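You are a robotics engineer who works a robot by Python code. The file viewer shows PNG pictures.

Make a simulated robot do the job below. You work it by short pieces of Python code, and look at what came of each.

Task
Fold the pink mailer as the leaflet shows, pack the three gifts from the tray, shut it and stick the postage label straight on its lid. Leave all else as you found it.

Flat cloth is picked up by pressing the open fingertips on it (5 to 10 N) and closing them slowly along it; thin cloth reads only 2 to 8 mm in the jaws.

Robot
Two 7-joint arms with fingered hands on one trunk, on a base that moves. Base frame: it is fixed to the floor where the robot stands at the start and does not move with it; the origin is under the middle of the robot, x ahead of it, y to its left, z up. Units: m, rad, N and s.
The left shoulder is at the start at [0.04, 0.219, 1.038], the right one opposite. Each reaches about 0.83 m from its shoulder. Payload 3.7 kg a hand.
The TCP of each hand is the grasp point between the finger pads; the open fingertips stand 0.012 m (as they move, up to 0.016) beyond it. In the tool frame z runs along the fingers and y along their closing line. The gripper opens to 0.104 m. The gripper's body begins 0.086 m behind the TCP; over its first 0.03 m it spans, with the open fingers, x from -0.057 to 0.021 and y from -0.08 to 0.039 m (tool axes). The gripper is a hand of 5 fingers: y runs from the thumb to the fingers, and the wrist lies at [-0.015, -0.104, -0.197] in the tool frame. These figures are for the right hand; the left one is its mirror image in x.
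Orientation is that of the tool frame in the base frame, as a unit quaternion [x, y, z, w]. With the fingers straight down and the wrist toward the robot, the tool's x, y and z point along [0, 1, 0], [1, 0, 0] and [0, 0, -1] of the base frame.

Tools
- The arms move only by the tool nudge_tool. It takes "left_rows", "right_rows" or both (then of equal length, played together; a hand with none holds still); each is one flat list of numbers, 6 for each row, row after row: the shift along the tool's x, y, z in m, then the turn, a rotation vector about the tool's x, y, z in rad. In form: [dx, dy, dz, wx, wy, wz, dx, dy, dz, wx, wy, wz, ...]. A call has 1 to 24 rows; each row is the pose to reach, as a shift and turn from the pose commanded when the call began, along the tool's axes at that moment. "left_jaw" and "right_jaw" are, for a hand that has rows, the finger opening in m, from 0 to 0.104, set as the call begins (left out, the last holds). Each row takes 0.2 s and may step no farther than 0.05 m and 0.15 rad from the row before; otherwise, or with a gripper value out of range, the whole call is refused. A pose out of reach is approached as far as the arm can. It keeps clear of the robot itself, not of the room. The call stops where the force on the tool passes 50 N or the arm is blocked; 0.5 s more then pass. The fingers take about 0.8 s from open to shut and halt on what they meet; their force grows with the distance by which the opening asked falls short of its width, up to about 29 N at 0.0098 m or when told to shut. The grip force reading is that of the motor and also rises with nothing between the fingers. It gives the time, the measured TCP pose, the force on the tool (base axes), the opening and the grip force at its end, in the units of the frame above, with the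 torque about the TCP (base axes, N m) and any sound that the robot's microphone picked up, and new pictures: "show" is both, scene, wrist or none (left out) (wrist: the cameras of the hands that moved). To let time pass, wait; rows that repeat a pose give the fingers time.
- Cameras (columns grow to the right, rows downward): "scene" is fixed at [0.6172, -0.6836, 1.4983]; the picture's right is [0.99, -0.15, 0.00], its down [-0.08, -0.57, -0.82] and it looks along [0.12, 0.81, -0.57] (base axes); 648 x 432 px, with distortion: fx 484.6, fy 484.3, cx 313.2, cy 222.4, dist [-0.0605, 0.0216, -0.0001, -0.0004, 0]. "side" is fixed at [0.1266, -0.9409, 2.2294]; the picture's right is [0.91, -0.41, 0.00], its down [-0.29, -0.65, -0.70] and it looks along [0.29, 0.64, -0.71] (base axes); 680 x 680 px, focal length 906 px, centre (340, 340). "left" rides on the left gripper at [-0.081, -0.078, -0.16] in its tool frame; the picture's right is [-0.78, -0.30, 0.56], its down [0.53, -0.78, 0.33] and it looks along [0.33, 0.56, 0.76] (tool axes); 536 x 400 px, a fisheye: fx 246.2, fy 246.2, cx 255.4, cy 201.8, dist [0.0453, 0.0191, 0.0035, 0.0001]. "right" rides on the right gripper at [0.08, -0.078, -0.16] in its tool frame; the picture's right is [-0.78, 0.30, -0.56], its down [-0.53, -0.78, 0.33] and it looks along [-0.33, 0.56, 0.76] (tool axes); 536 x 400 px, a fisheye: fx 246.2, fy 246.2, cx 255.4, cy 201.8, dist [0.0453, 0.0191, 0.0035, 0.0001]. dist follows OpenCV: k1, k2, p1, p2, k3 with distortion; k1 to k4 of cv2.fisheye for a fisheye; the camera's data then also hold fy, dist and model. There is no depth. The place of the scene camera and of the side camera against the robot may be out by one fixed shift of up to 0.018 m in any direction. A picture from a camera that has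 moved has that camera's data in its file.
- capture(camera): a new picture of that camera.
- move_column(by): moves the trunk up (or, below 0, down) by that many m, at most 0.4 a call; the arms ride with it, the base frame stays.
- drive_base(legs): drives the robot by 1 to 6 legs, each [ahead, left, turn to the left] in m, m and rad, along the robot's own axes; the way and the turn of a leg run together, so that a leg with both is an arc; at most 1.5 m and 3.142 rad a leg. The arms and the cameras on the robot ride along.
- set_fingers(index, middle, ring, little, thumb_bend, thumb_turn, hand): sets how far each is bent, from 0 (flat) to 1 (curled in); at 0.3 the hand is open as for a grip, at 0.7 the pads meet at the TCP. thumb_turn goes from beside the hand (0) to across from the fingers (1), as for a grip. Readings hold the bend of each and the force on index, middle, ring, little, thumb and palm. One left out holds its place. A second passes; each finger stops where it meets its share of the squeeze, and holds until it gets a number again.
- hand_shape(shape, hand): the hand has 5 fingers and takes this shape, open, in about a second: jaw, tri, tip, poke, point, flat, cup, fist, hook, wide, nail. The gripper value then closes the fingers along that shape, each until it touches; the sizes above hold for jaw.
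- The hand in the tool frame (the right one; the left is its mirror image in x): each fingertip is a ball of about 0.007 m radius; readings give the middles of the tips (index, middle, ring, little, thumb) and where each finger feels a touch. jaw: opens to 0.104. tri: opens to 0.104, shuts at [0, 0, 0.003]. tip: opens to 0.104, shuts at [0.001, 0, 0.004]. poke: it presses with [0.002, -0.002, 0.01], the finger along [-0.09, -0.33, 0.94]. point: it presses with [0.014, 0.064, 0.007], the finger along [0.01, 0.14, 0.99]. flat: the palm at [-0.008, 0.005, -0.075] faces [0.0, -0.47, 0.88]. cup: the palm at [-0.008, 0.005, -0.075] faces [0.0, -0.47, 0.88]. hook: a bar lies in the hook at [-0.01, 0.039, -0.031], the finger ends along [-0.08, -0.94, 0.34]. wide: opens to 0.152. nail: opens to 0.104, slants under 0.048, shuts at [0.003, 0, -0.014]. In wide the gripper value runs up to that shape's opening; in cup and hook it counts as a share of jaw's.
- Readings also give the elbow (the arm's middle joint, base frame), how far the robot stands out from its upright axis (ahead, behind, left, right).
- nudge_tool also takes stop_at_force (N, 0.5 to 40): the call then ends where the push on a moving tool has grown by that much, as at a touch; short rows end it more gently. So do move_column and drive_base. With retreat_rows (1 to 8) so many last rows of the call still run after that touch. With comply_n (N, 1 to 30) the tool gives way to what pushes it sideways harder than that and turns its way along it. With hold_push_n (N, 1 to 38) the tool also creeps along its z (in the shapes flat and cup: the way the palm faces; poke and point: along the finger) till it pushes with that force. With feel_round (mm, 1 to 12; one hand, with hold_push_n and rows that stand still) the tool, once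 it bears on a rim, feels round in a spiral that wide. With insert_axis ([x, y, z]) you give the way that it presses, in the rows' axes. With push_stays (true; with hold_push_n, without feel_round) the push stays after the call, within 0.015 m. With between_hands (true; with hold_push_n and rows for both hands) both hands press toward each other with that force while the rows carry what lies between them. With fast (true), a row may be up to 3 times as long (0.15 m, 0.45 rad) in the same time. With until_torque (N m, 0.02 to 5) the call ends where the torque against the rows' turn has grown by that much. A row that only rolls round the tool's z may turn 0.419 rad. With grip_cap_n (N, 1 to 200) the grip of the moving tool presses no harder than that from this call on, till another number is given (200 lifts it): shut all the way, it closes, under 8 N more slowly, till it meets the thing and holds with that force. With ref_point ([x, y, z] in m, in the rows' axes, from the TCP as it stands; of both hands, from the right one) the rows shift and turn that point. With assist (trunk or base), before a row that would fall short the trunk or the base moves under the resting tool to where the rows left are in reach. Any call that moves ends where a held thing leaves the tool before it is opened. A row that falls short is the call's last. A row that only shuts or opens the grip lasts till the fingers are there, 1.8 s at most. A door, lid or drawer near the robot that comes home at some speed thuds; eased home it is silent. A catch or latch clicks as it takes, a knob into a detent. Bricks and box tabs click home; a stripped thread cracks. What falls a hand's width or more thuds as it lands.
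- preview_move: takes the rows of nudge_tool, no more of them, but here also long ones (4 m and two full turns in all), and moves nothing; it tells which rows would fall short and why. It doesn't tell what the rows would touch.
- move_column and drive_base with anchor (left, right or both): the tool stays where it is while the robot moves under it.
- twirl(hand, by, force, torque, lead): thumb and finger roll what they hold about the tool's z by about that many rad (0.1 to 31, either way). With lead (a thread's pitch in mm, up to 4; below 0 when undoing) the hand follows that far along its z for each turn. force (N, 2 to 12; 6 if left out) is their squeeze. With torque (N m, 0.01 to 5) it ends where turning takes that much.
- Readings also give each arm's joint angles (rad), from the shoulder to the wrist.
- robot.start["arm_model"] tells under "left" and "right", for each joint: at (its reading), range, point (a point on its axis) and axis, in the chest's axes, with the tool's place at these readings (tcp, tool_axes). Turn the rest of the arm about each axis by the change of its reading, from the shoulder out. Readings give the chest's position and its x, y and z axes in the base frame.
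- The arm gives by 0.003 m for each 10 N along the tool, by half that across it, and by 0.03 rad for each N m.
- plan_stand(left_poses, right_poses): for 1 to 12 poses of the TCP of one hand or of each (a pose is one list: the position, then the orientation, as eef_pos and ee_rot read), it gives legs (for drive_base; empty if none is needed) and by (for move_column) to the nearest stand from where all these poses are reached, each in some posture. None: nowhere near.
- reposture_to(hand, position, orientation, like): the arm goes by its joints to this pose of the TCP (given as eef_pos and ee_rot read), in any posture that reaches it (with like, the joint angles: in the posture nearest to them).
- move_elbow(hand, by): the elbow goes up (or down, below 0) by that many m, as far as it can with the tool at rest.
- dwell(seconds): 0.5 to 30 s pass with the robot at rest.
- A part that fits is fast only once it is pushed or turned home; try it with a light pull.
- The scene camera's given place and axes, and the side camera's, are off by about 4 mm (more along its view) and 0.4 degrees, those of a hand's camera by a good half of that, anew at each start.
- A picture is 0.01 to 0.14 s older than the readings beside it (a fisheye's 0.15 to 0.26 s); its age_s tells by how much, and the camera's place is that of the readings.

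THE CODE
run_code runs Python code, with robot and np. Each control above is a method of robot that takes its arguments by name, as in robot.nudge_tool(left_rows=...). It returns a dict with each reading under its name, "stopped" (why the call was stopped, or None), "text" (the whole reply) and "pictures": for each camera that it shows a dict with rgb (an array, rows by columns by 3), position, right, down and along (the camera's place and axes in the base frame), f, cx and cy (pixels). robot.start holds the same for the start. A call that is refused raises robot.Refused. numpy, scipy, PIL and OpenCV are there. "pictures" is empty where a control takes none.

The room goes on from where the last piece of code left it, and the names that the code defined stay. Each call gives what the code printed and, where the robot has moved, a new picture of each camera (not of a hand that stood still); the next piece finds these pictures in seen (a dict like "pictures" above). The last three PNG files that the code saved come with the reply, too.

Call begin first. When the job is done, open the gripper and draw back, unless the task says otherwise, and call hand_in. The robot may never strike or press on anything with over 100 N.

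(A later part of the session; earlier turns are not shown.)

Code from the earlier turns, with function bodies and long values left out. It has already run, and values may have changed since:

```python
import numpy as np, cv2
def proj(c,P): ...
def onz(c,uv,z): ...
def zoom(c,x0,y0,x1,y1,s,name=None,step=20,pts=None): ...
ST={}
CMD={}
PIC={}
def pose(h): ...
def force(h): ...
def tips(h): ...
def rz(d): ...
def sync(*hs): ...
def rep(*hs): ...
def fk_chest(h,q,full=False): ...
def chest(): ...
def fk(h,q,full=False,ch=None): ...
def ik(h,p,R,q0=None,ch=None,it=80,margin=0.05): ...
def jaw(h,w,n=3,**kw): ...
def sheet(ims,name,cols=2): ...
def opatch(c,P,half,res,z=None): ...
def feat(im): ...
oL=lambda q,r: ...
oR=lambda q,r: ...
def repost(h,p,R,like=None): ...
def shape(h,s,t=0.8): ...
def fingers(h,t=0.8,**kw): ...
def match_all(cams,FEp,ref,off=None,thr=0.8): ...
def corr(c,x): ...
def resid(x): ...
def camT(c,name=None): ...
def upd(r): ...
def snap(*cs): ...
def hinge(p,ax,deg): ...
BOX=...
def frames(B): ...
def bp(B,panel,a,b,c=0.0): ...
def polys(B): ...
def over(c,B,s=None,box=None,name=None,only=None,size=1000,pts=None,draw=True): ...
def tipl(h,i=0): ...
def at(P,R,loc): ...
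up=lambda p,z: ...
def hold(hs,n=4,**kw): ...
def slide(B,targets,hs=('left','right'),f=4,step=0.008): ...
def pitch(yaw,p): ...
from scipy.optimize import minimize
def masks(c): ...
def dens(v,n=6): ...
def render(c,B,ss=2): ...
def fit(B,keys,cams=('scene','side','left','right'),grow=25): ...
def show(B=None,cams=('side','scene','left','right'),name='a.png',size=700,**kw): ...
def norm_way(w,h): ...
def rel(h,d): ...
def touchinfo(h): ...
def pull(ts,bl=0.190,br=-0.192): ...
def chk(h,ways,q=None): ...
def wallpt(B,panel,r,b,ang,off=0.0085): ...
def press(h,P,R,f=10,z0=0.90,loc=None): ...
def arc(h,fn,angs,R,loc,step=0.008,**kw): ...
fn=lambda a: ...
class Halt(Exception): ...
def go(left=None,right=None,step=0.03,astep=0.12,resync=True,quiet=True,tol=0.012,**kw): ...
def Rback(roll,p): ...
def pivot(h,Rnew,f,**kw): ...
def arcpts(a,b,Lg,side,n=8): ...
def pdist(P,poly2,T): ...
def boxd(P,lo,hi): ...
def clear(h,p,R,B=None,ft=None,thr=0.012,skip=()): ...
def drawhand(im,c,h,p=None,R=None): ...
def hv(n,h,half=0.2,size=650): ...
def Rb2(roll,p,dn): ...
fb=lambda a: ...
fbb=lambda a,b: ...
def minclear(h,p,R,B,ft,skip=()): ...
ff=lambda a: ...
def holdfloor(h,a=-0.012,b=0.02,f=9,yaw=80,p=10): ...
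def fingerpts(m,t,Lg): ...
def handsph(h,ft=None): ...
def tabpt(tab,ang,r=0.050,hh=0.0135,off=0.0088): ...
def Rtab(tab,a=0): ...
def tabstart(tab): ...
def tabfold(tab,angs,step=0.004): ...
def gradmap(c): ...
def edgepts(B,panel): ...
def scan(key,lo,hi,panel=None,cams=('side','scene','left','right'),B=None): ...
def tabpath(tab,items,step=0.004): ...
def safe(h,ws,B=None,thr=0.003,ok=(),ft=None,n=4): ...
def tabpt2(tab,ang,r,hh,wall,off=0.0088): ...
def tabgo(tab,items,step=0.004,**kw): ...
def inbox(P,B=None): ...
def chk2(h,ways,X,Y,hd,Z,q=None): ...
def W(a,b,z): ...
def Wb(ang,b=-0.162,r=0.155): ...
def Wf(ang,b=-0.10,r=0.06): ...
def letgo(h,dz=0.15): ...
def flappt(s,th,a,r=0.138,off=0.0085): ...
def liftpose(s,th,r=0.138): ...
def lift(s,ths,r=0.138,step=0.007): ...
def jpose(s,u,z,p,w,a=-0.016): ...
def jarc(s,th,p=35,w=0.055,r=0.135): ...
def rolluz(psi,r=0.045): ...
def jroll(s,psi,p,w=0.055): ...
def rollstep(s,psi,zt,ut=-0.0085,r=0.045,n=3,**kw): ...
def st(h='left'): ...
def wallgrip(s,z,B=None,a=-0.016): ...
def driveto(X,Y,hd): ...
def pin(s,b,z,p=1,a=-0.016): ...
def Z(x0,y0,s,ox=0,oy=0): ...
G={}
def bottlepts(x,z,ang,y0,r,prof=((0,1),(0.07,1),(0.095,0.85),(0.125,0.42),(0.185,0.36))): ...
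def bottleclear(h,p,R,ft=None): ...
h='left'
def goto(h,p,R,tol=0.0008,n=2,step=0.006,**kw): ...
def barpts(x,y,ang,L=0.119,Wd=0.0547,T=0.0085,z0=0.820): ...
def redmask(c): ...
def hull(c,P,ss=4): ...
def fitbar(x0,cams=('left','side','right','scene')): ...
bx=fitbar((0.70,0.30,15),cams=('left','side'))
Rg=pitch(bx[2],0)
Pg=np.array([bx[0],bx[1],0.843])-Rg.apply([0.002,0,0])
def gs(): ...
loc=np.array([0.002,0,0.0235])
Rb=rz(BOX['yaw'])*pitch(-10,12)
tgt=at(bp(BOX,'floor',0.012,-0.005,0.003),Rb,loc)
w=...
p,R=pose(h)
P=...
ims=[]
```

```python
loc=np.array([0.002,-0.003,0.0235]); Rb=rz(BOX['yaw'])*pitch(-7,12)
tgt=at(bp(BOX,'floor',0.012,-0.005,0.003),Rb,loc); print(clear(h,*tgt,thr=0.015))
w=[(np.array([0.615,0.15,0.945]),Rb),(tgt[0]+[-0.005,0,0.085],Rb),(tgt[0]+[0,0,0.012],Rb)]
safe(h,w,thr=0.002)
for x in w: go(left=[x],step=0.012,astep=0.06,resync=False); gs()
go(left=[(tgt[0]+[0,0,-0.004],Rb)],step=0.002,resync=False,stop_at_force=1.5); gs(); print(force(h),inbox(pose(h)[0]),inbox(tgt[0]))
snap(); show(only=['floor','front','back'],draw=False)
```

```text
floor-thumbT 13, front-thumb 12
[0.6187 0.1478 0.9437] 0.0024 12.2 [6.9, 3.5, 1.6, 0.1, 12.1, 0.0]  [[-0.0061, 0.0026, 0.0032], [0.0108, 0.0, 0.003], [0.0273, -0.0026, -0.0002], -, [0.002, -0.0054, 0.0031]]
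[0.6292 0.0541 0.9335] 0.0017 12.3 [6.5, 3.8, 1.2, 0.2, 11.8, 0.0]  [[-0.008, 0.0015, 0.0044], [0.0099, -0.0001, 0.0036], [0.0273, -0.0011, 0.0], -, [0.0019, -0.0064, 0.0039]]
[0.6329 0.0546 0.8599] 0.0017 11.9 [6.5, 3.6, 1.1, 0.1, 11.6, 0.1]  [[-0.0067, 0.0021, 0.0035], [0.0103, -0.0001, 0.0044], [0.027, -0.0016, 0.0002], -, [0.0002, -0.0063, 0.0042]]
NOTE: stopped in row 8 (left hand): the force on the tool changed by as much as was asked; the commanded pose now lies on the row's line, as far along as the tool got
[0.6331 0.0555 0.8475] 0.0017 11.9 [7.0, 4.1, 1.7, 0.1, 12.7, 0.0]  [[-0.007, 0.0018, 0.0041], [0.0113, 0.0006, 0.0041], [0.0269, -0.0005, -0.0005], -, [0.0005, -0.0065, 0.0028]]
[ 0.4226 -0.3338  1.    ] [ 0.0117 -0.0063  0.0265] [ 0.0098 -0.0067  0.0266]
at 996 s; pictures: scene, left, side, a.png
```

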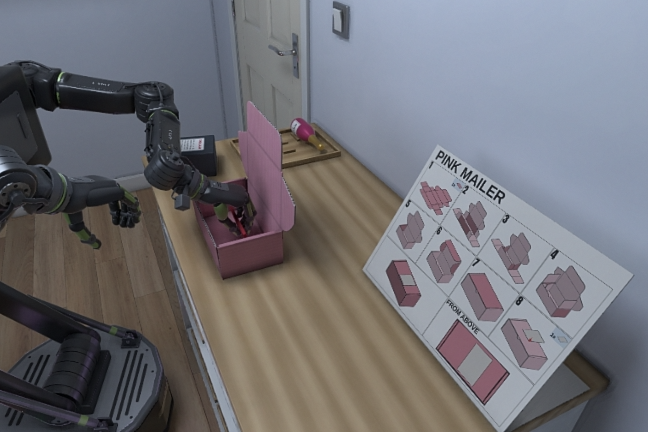

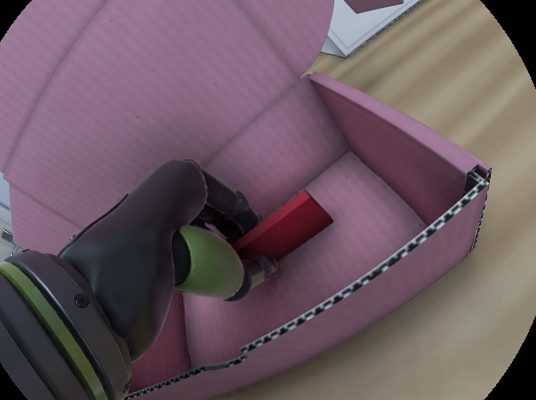

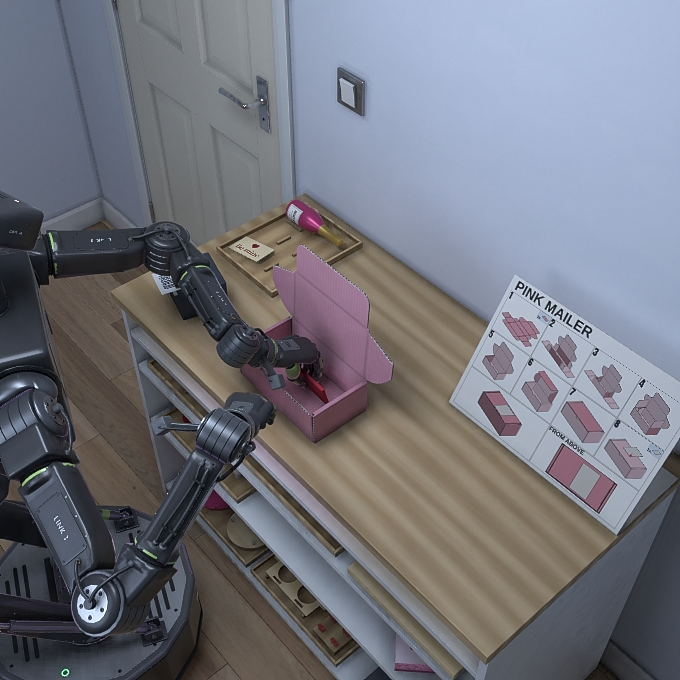

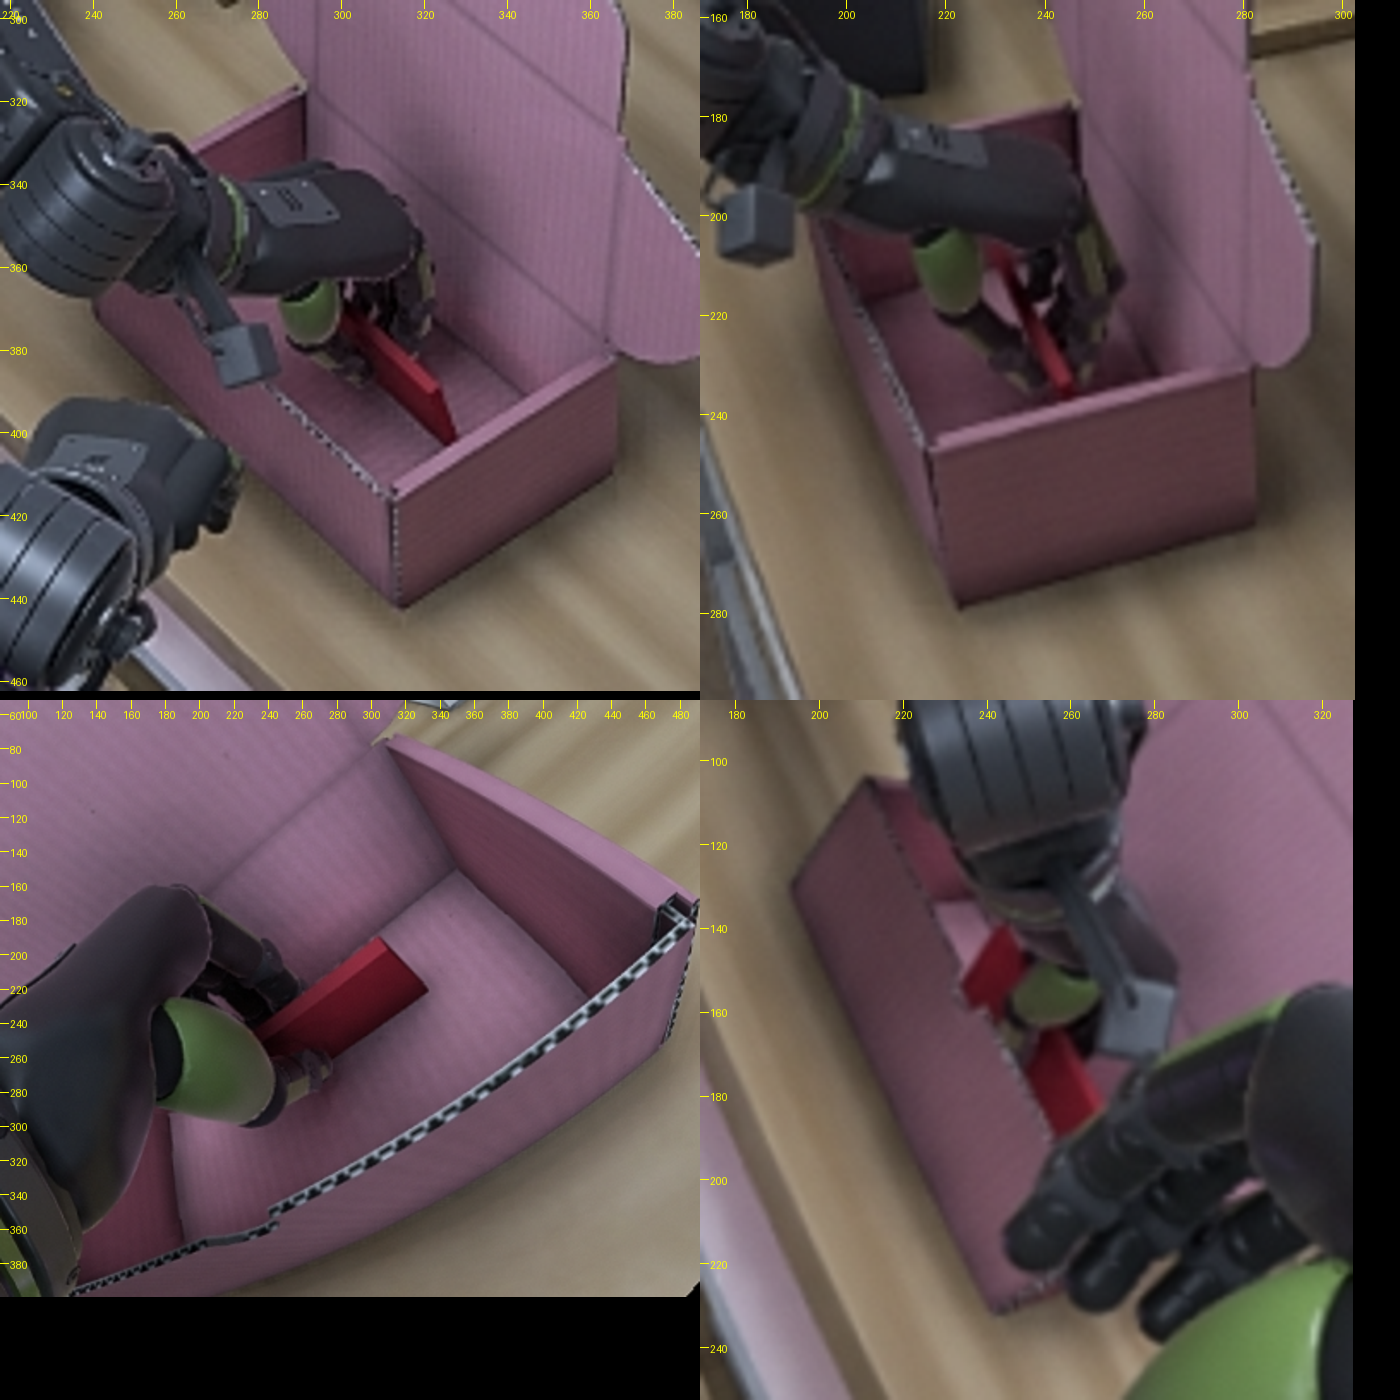

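```python
jaw(h,0.02,3,grip_cap_n=200); jaw(h,0.04,4); sync(h); p,R=pose(h)
go(left=[(p+[-0.004,0,0.015],R),(p+[-0.012,0,0.035],R),(p+[-0.02,0,0.06],R)],step=0.005); touchinfo(h)
go(left=[(p+[-0.03,0.02,0.13],R),(np.array([0.59,0.20,1.0]),pitch(-20,5))])
snap(); fit(BOX,['x','y','yaw']); show(only=['floor','front','back'],draw=False)
```

```text
left F [ 0.2 -0.4 -0.2] ff [0.0, 0.0, 0.0, 0.0, 0.1, 0.0] tip [0.6418 0.0465 0.909 ] touch []
{'x': 0.62, 'y': 0.0629, 'yaw': -0.7499} 3540 -> 3124
at 1004 s; pictures: scene, left, side, a.png
```

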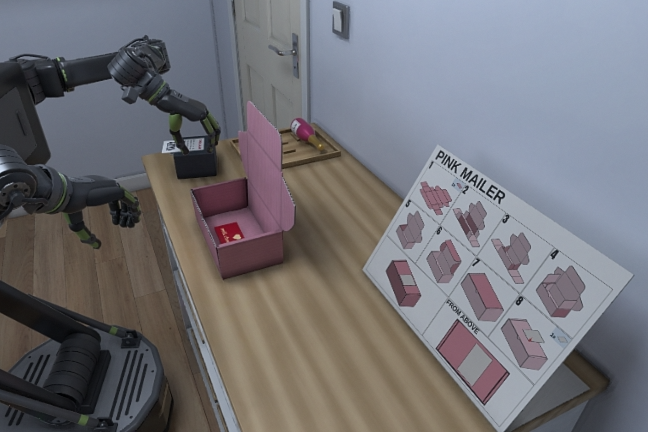

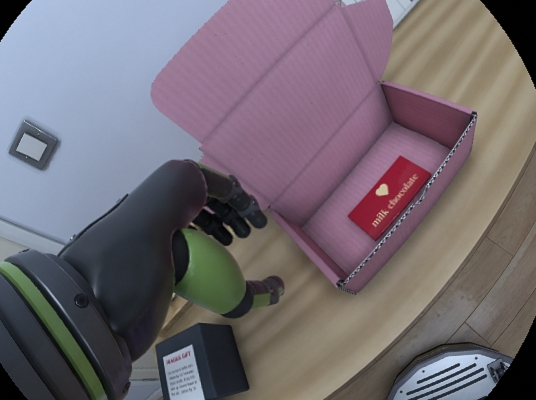

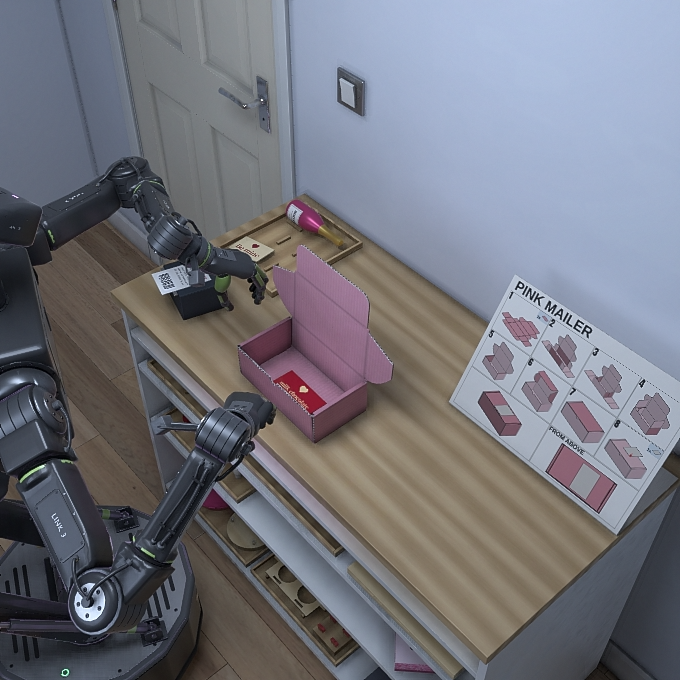

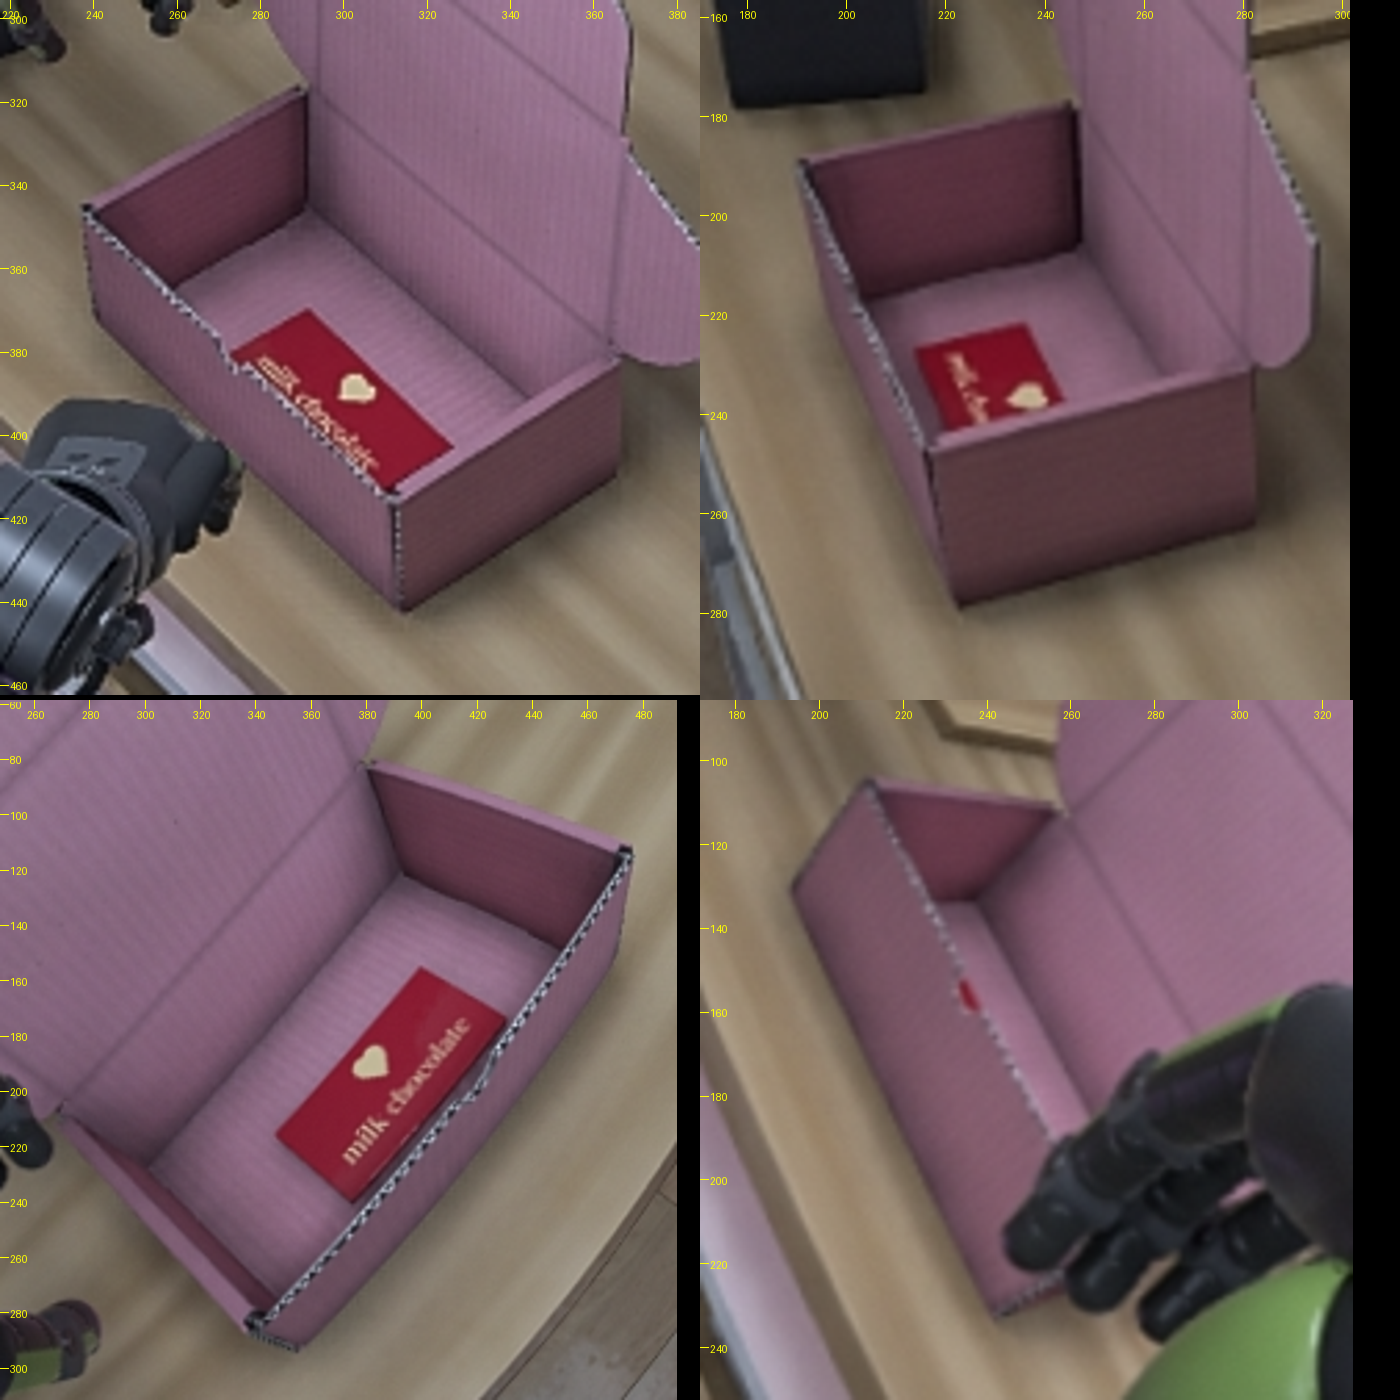

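```python
ch=np.array([inbox(onz(PIC['left'],uv,0.830)) for uv in [(399,155),(430,174),(375,240),(347,215.5)]]); print(ch)
go(left=[(np.array([0.66,0.36,1.0]),pitch(-10,3)),(np.array([0.80,0.46,0.93]),pitch(7,0))])
shape(h,'tri',0.5); jaw(h,0.074,6)
Rg=pitch(7.3,0); Pg=G['card']-Rg.apply([0.029,0,0]); print(Pg)
go(left=(up(Pg,0.865),Rg),step=0.012); upd(robot.dwell(seconds=0.5)); print(pose(h)[0],tips(h)[[0,1,4]])
snap('left','side'); cp=np.array([G['card '+k] for k in ('BL','FL','BR','FR')])
sheet([zoom(PIC['left'],170,140,380,360,3.8,pts=cp),zoom(PIC['side'],215,200,310,285,8,pts=cp)],'a.png')
```

```text
[[ 0.012  -0.0612  0.009 ]
 [-0.0426 -0.0588  0.009 ]
 [-0.0403  0.058   0.009 ]
 [ 0.0145  0.0565  0.009 ]]
[0.8128 0.461  0.8351]
[0.8113 0.4605 0.8643] [[0.8553 0.4577 0.86  ]
 [0.8549 0.4745 0.8602]
 [0.7664 0.4547 0.8619]]
at 1013 s; pictures: scene, left, side, a.png
```

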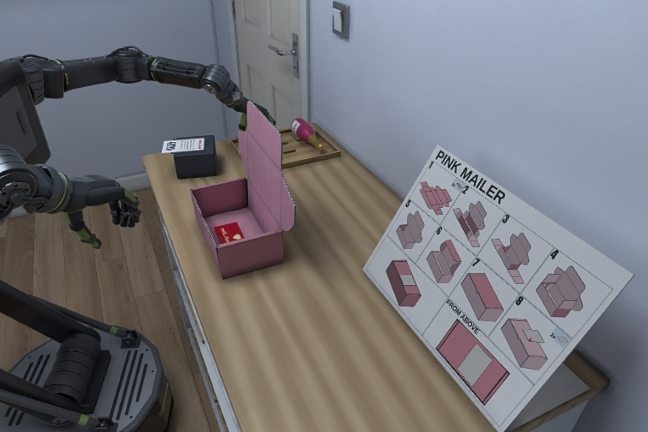

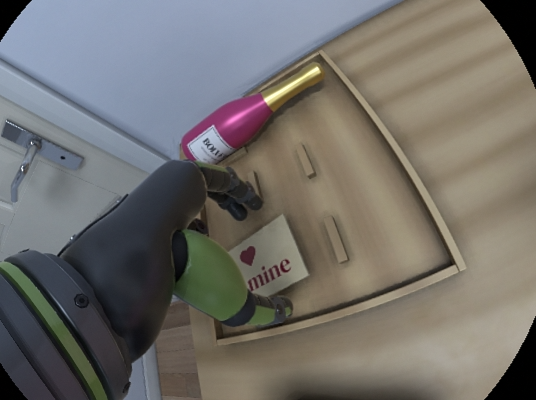

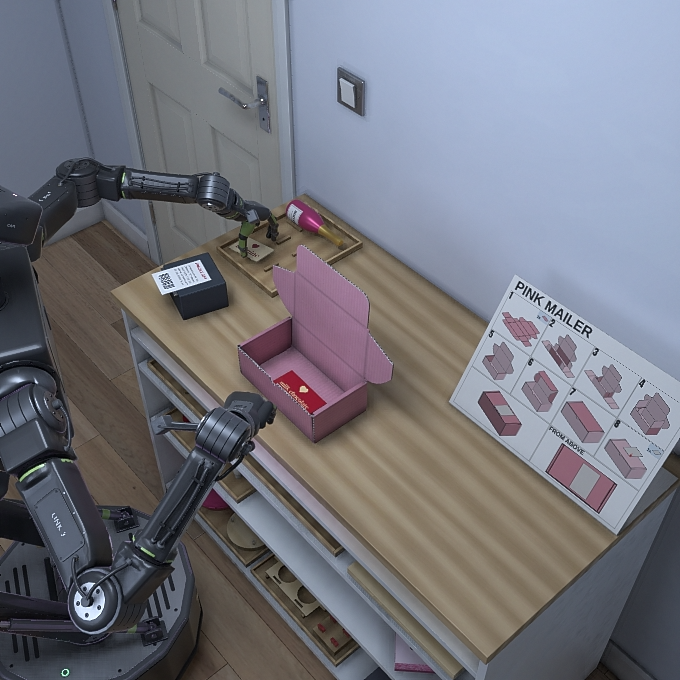

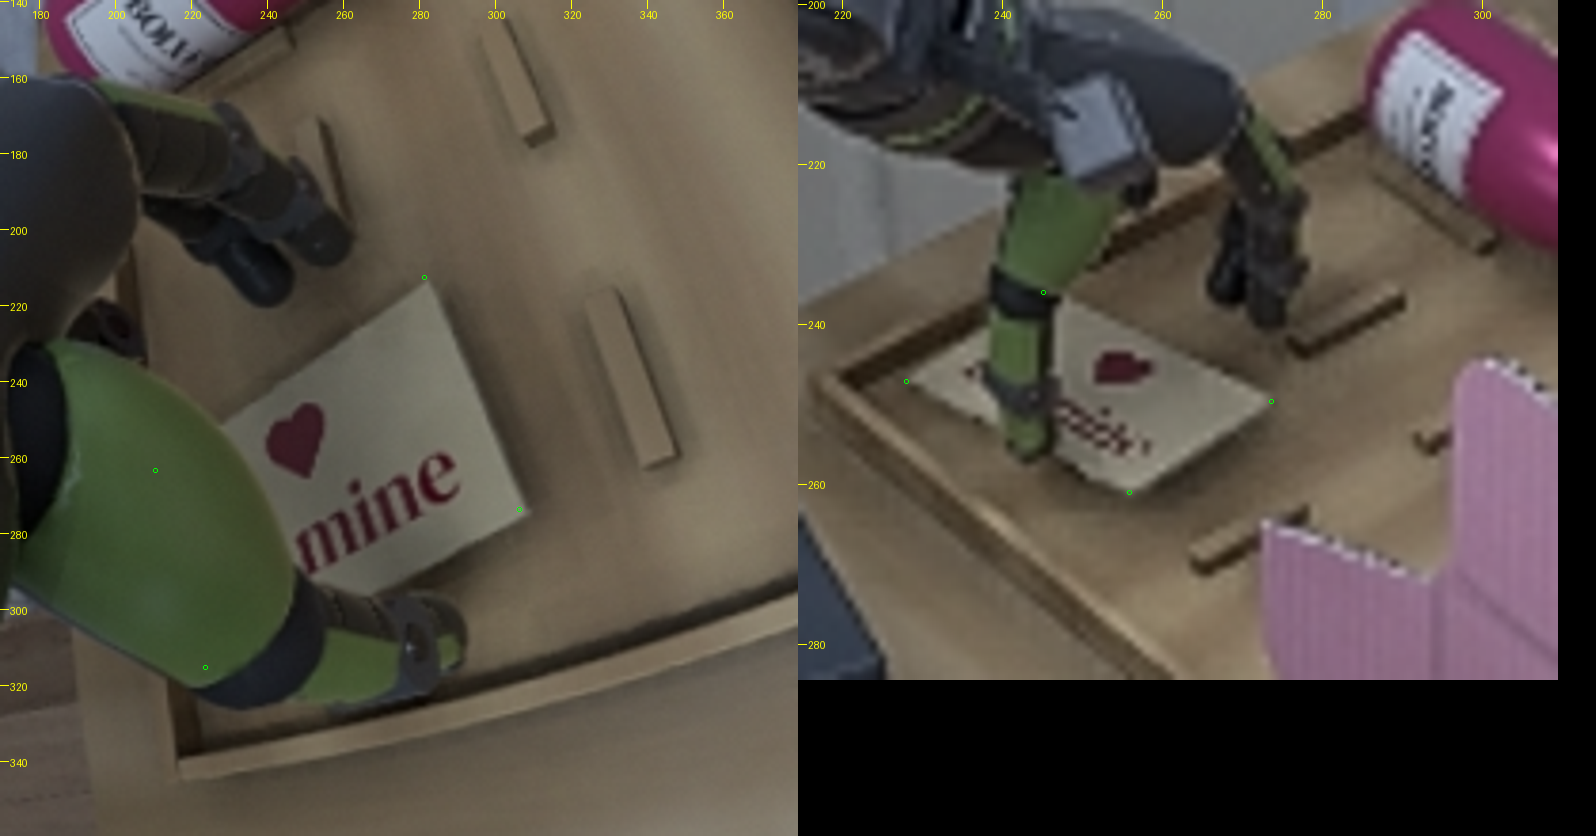

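```python
jaw(h,0.069,4); Rg=pitch(7.3,1); Pg[0]=0.8115
go(left=(up(Pg,0.845),Rg),step=0.006); print(tips(h)[[0,1,4]])
p,_=CMD[h]; go(left=(up(p,0.830),Rg),step=0.002,stop_at_force=1.5,resync=False); print(tips(h)[[0,1,4]],force(h),ST['left_finger forces'])
p,_=CMD[h]; go(left=[(p+[0,0,0.0007],Rg)]*2,resync=False); print(force(h),ST['left_finger forces'])
jaw(h,0.0,8,grip_cap_n=5); gs(); print(tips(h)[[0,1,4]],force(h))
p,_=CMD[h]; go(left=[(p+[0,0,0.018],Rg)],step=0.003,resync=False); gs()
ims=[]
for k in range(3):
    upd(robot.dwell(seconds=1.5)); gs(); snap('left','side'); ims+=[zoom(PIC['left'],170,160,340,350,2.6),zoom(PIC['side'],220,210,290,275,7.5)]
sheet(ims,'a.png',cols=2)
```

```text
[[0.8551 0.4579 0.8407]
 [0.8526 0.4756 0.8402]
 [0.7704 0.4556 0.84  ]]
NOTE: stopped in row 6 (left hand): the force on the tool changed by as much as was asked; the commanded pose now lies on the row's line, as far along as the tool got
[[0.856  0.4568 0.8353]
 [0.8536 0.4744 0.8348]
 [0.7712 0.4549 0.835 ]] [-0.0214  0.6321  0.8   ] [0.0, 0.0, 0.1, 0.0, 0.6, 0.1]
[0.2202 0.0391 0.2   ] [0.0, 0.0, 0.0, 0.0, 0.1, 0.0]
[0.8137 0.4597 0.8386] 0.0382 5.5 [0.5, 1.3, 0.0, 0.0, 0.1, 0.0]  [[-0.0089, 0.0203, 0.0045], [0.0092, 0.0212, 0.0058], -, -, -]
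[[0.8416 0.4544 0.835 ]
 [0.839  0.472  0.8347]
 [0.7895 0.4554 0.8364]] [ 0.7209 -0.735   0.4   ]
Traceback (most recent call last):
  File "code148", line 6, in <module>
    p,_=CMD[h]; go(left=[(p+[0,0,0.018],Rg)],step=0.003,resync=False); gs()
                                                                       ~~^^
  File "code144", line 1, in gs
    def gs(): print(pose(h)[0],ST['left_opening'],ST['left_grasp_force'],ST['left_finger forces'],[l[11:] for l in ST['text'].split('\n') if l.startswith('left_touch')][0])
                                                                                                  ~~~~~~~~~~~~~~~~~~~~~~~~~~~~~~~~~~~~~~~~~~~~~~~~~~~~~~~~~~~~~~~~~~~~~~^^^
IndexError: list index out of range
at 1022 s; pictures: scene, left, side
```

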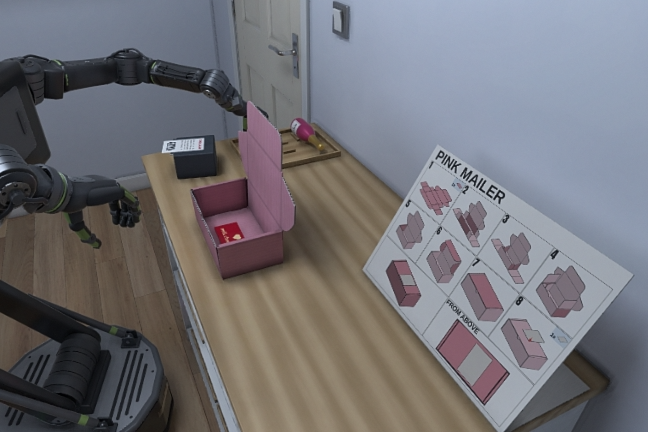

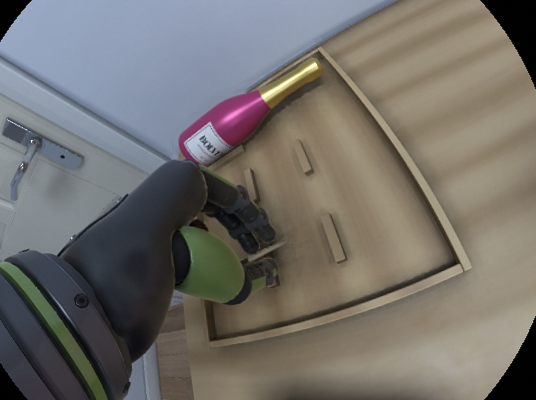

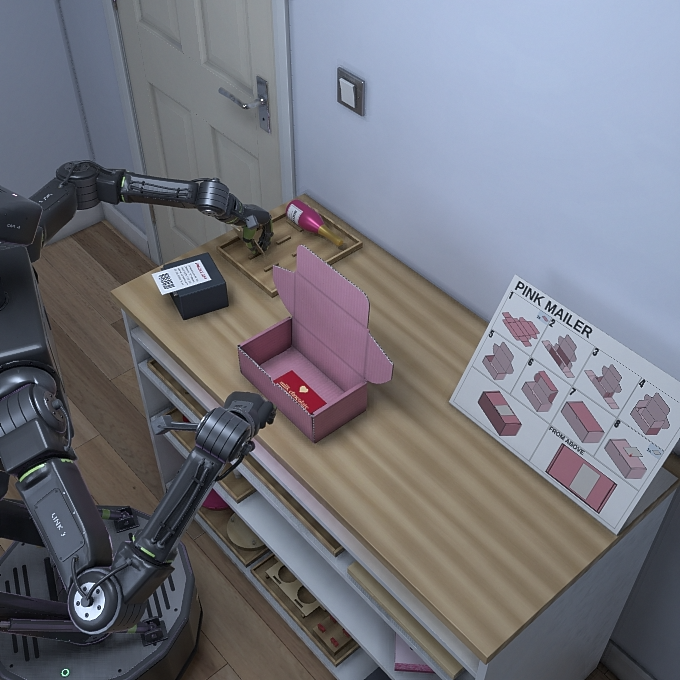

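```python
def gs(h='left'): print(pose(h)[0],ST[h+'_opening'],ST[h+'_grasp_force'],ST[h+'_finger forces'],[l[11:] for l in ST['text'].split('\n') if l.startswith(h+'_touch')])
gs(); print(tips(h)[[0,1,4]]); snap()
sheet([zoom(PIC['left'],170,160,340,330,4.5),zoom(PIC['side'],220,205,295,280,10),zoom(PIC['scene'],220,95,290,165,10),zoom(PIC['right'],195,20,275,100,9)],'a.png')
```

```text
[0.812  0.4598 0.8558] 0.0048 0.1 [0.0, 0.3, 0.0, 0.0, 0.4, 0.1] []
[[0.8222 0.4518 0.8521]
 [0.8193 0.4688 0.8523]
 [0.7999 0.4579 0.8531]]
at 1022 s; pictures: a.png
```

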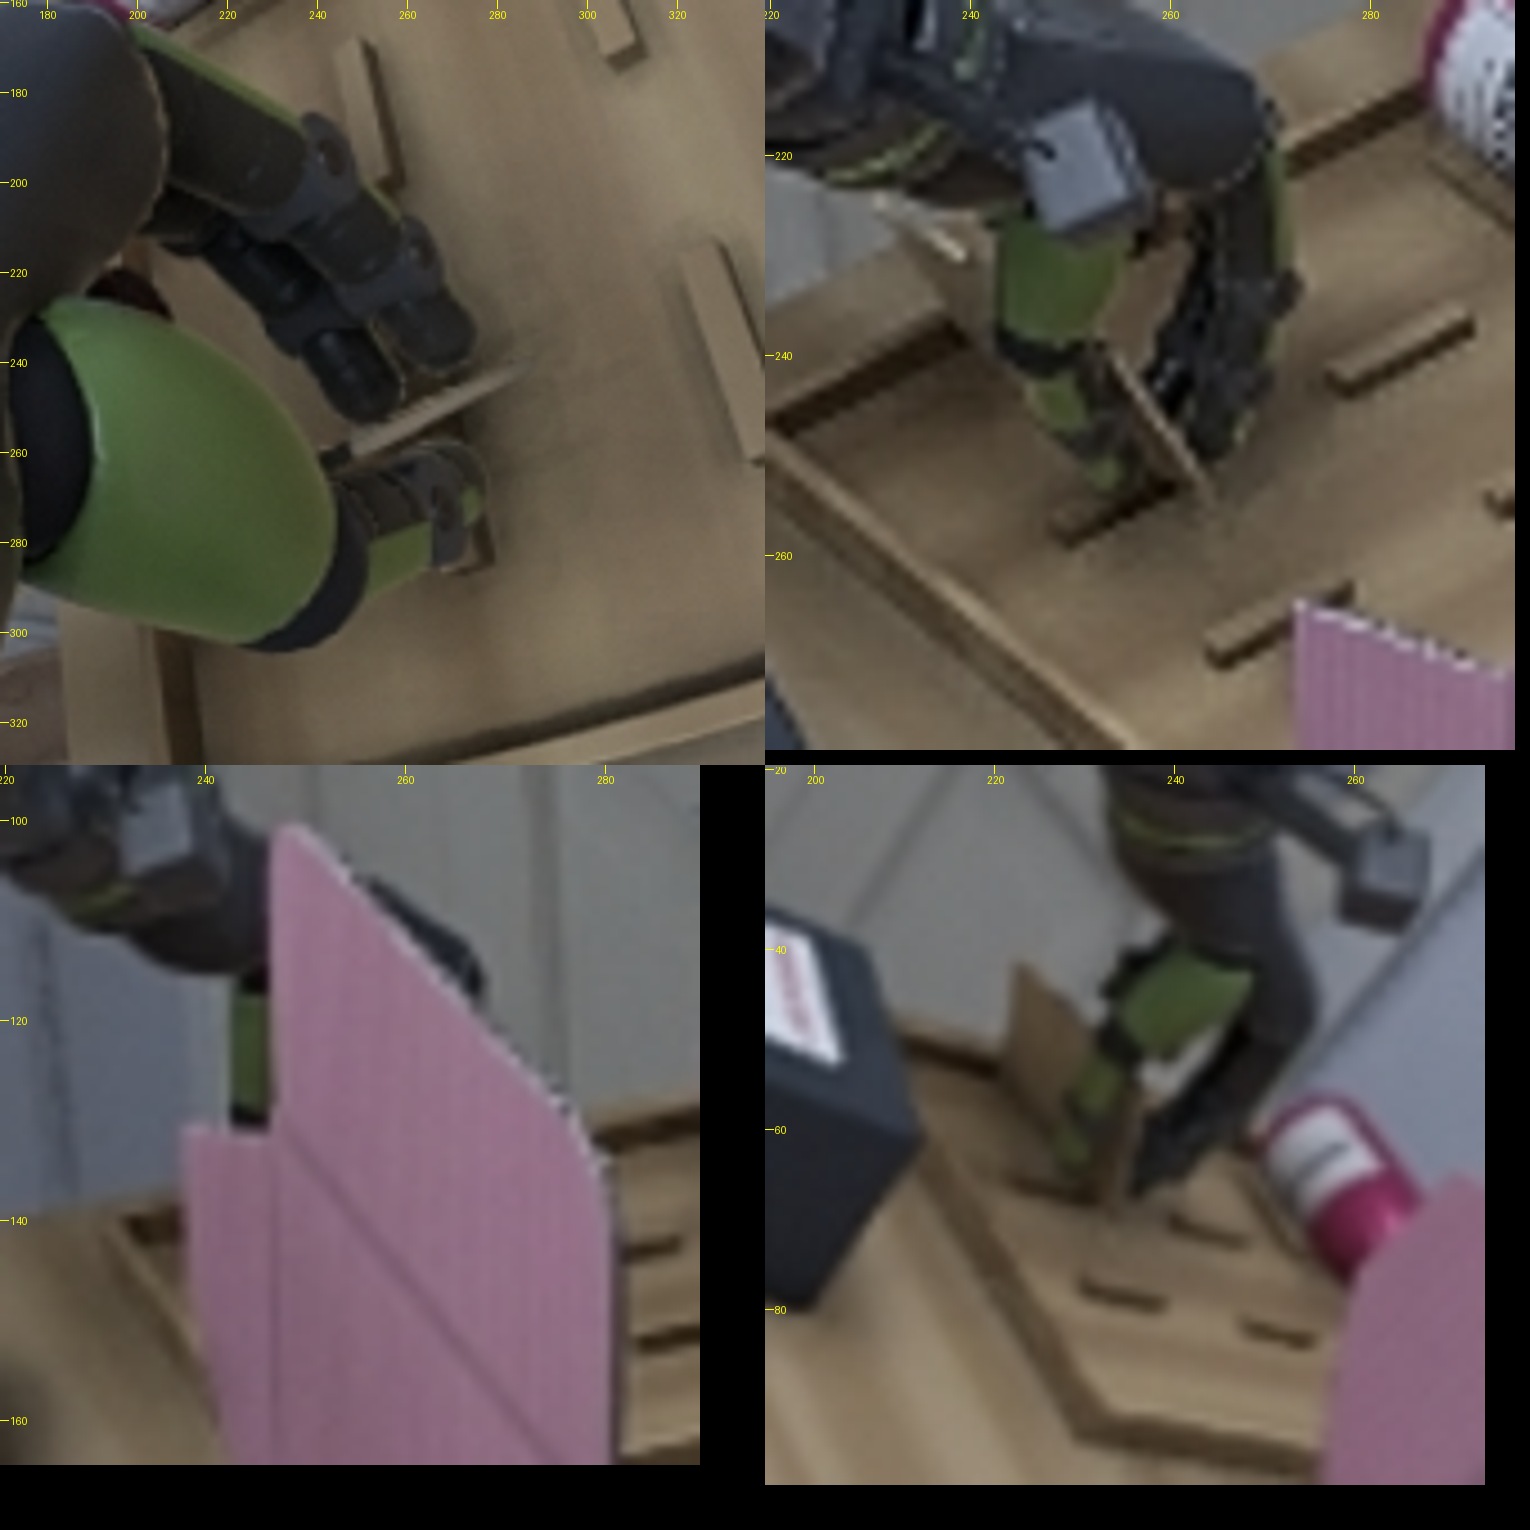

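```python
jaw(h,0.0,6,grip_cap_n=10); gs(); print(np.array(ST['left_fingertips'])[[0,1,4]])
p,_=CMD[h]; go(left=[(p+[0,0,0.015],Rg)],step=0.003,resync=False); gs()
ims=[]
for k in range(2):
    upd(robot.dwell(seconds=1.5)); gs(); snap('left','side','right'); ims+=[zoom(PIC['left'],170,160,340,330,3),zoom(PIC['side'],220,200,295,275,7),zoom(PIC['right'],200,15,270,85,7)]
sheet(ims,'a.png',cols=3)
```

```text
[0.812  0.46   0.8563] 0.0012 9.9 [4.0, 4.3, 0.1, 0.0, 8.6, 0.0] [' [[-0.0081, 0.0012, 0.0038], [0.0085, -0.0005, 0.0039], -, -, [0.0002, -0.0037, 0.002]]']
[[-0.0089  0.0056  0.0039]
 [ 0.0075  0.005   0.0039]
 [ 0.     -0.008   0.002 ]]
[0.8133 0.4624 0.8716] 0.0012 9.8 [4.2, 4.2, 0.0, 0.0, 8.5, 0.1] [' [[-0.0093, 0.0009, 0.0044], [0.0084, -0.0008, 0.0042], -, -, [0.0002, -0.0026, 0.0019]]']
[0.8133 0.4624 0.8715] 0.0009 9.6 [4.0, 4.1, 0.0, 0.1, 8.2, 0.1] [' [[-0.0087, 0.0005, 0.0043], [0.0091, 0.0004, 0.0043], -, -, [0.0003, -0.0028, 0.002]]']
[0.8134 0.4624 0.8715] 0.0009 10.2 [4.2, 4.1, 0.1, 0.1, 8.4, 0.0] [' [[-0.009, 0.0011, 0.0035], [0.0083, 0.0003, 0.0039], -, -, [0.0001, -0.0029, 0.0014]]']
at 1028 s; pictures: scene, left, side, a.png
```

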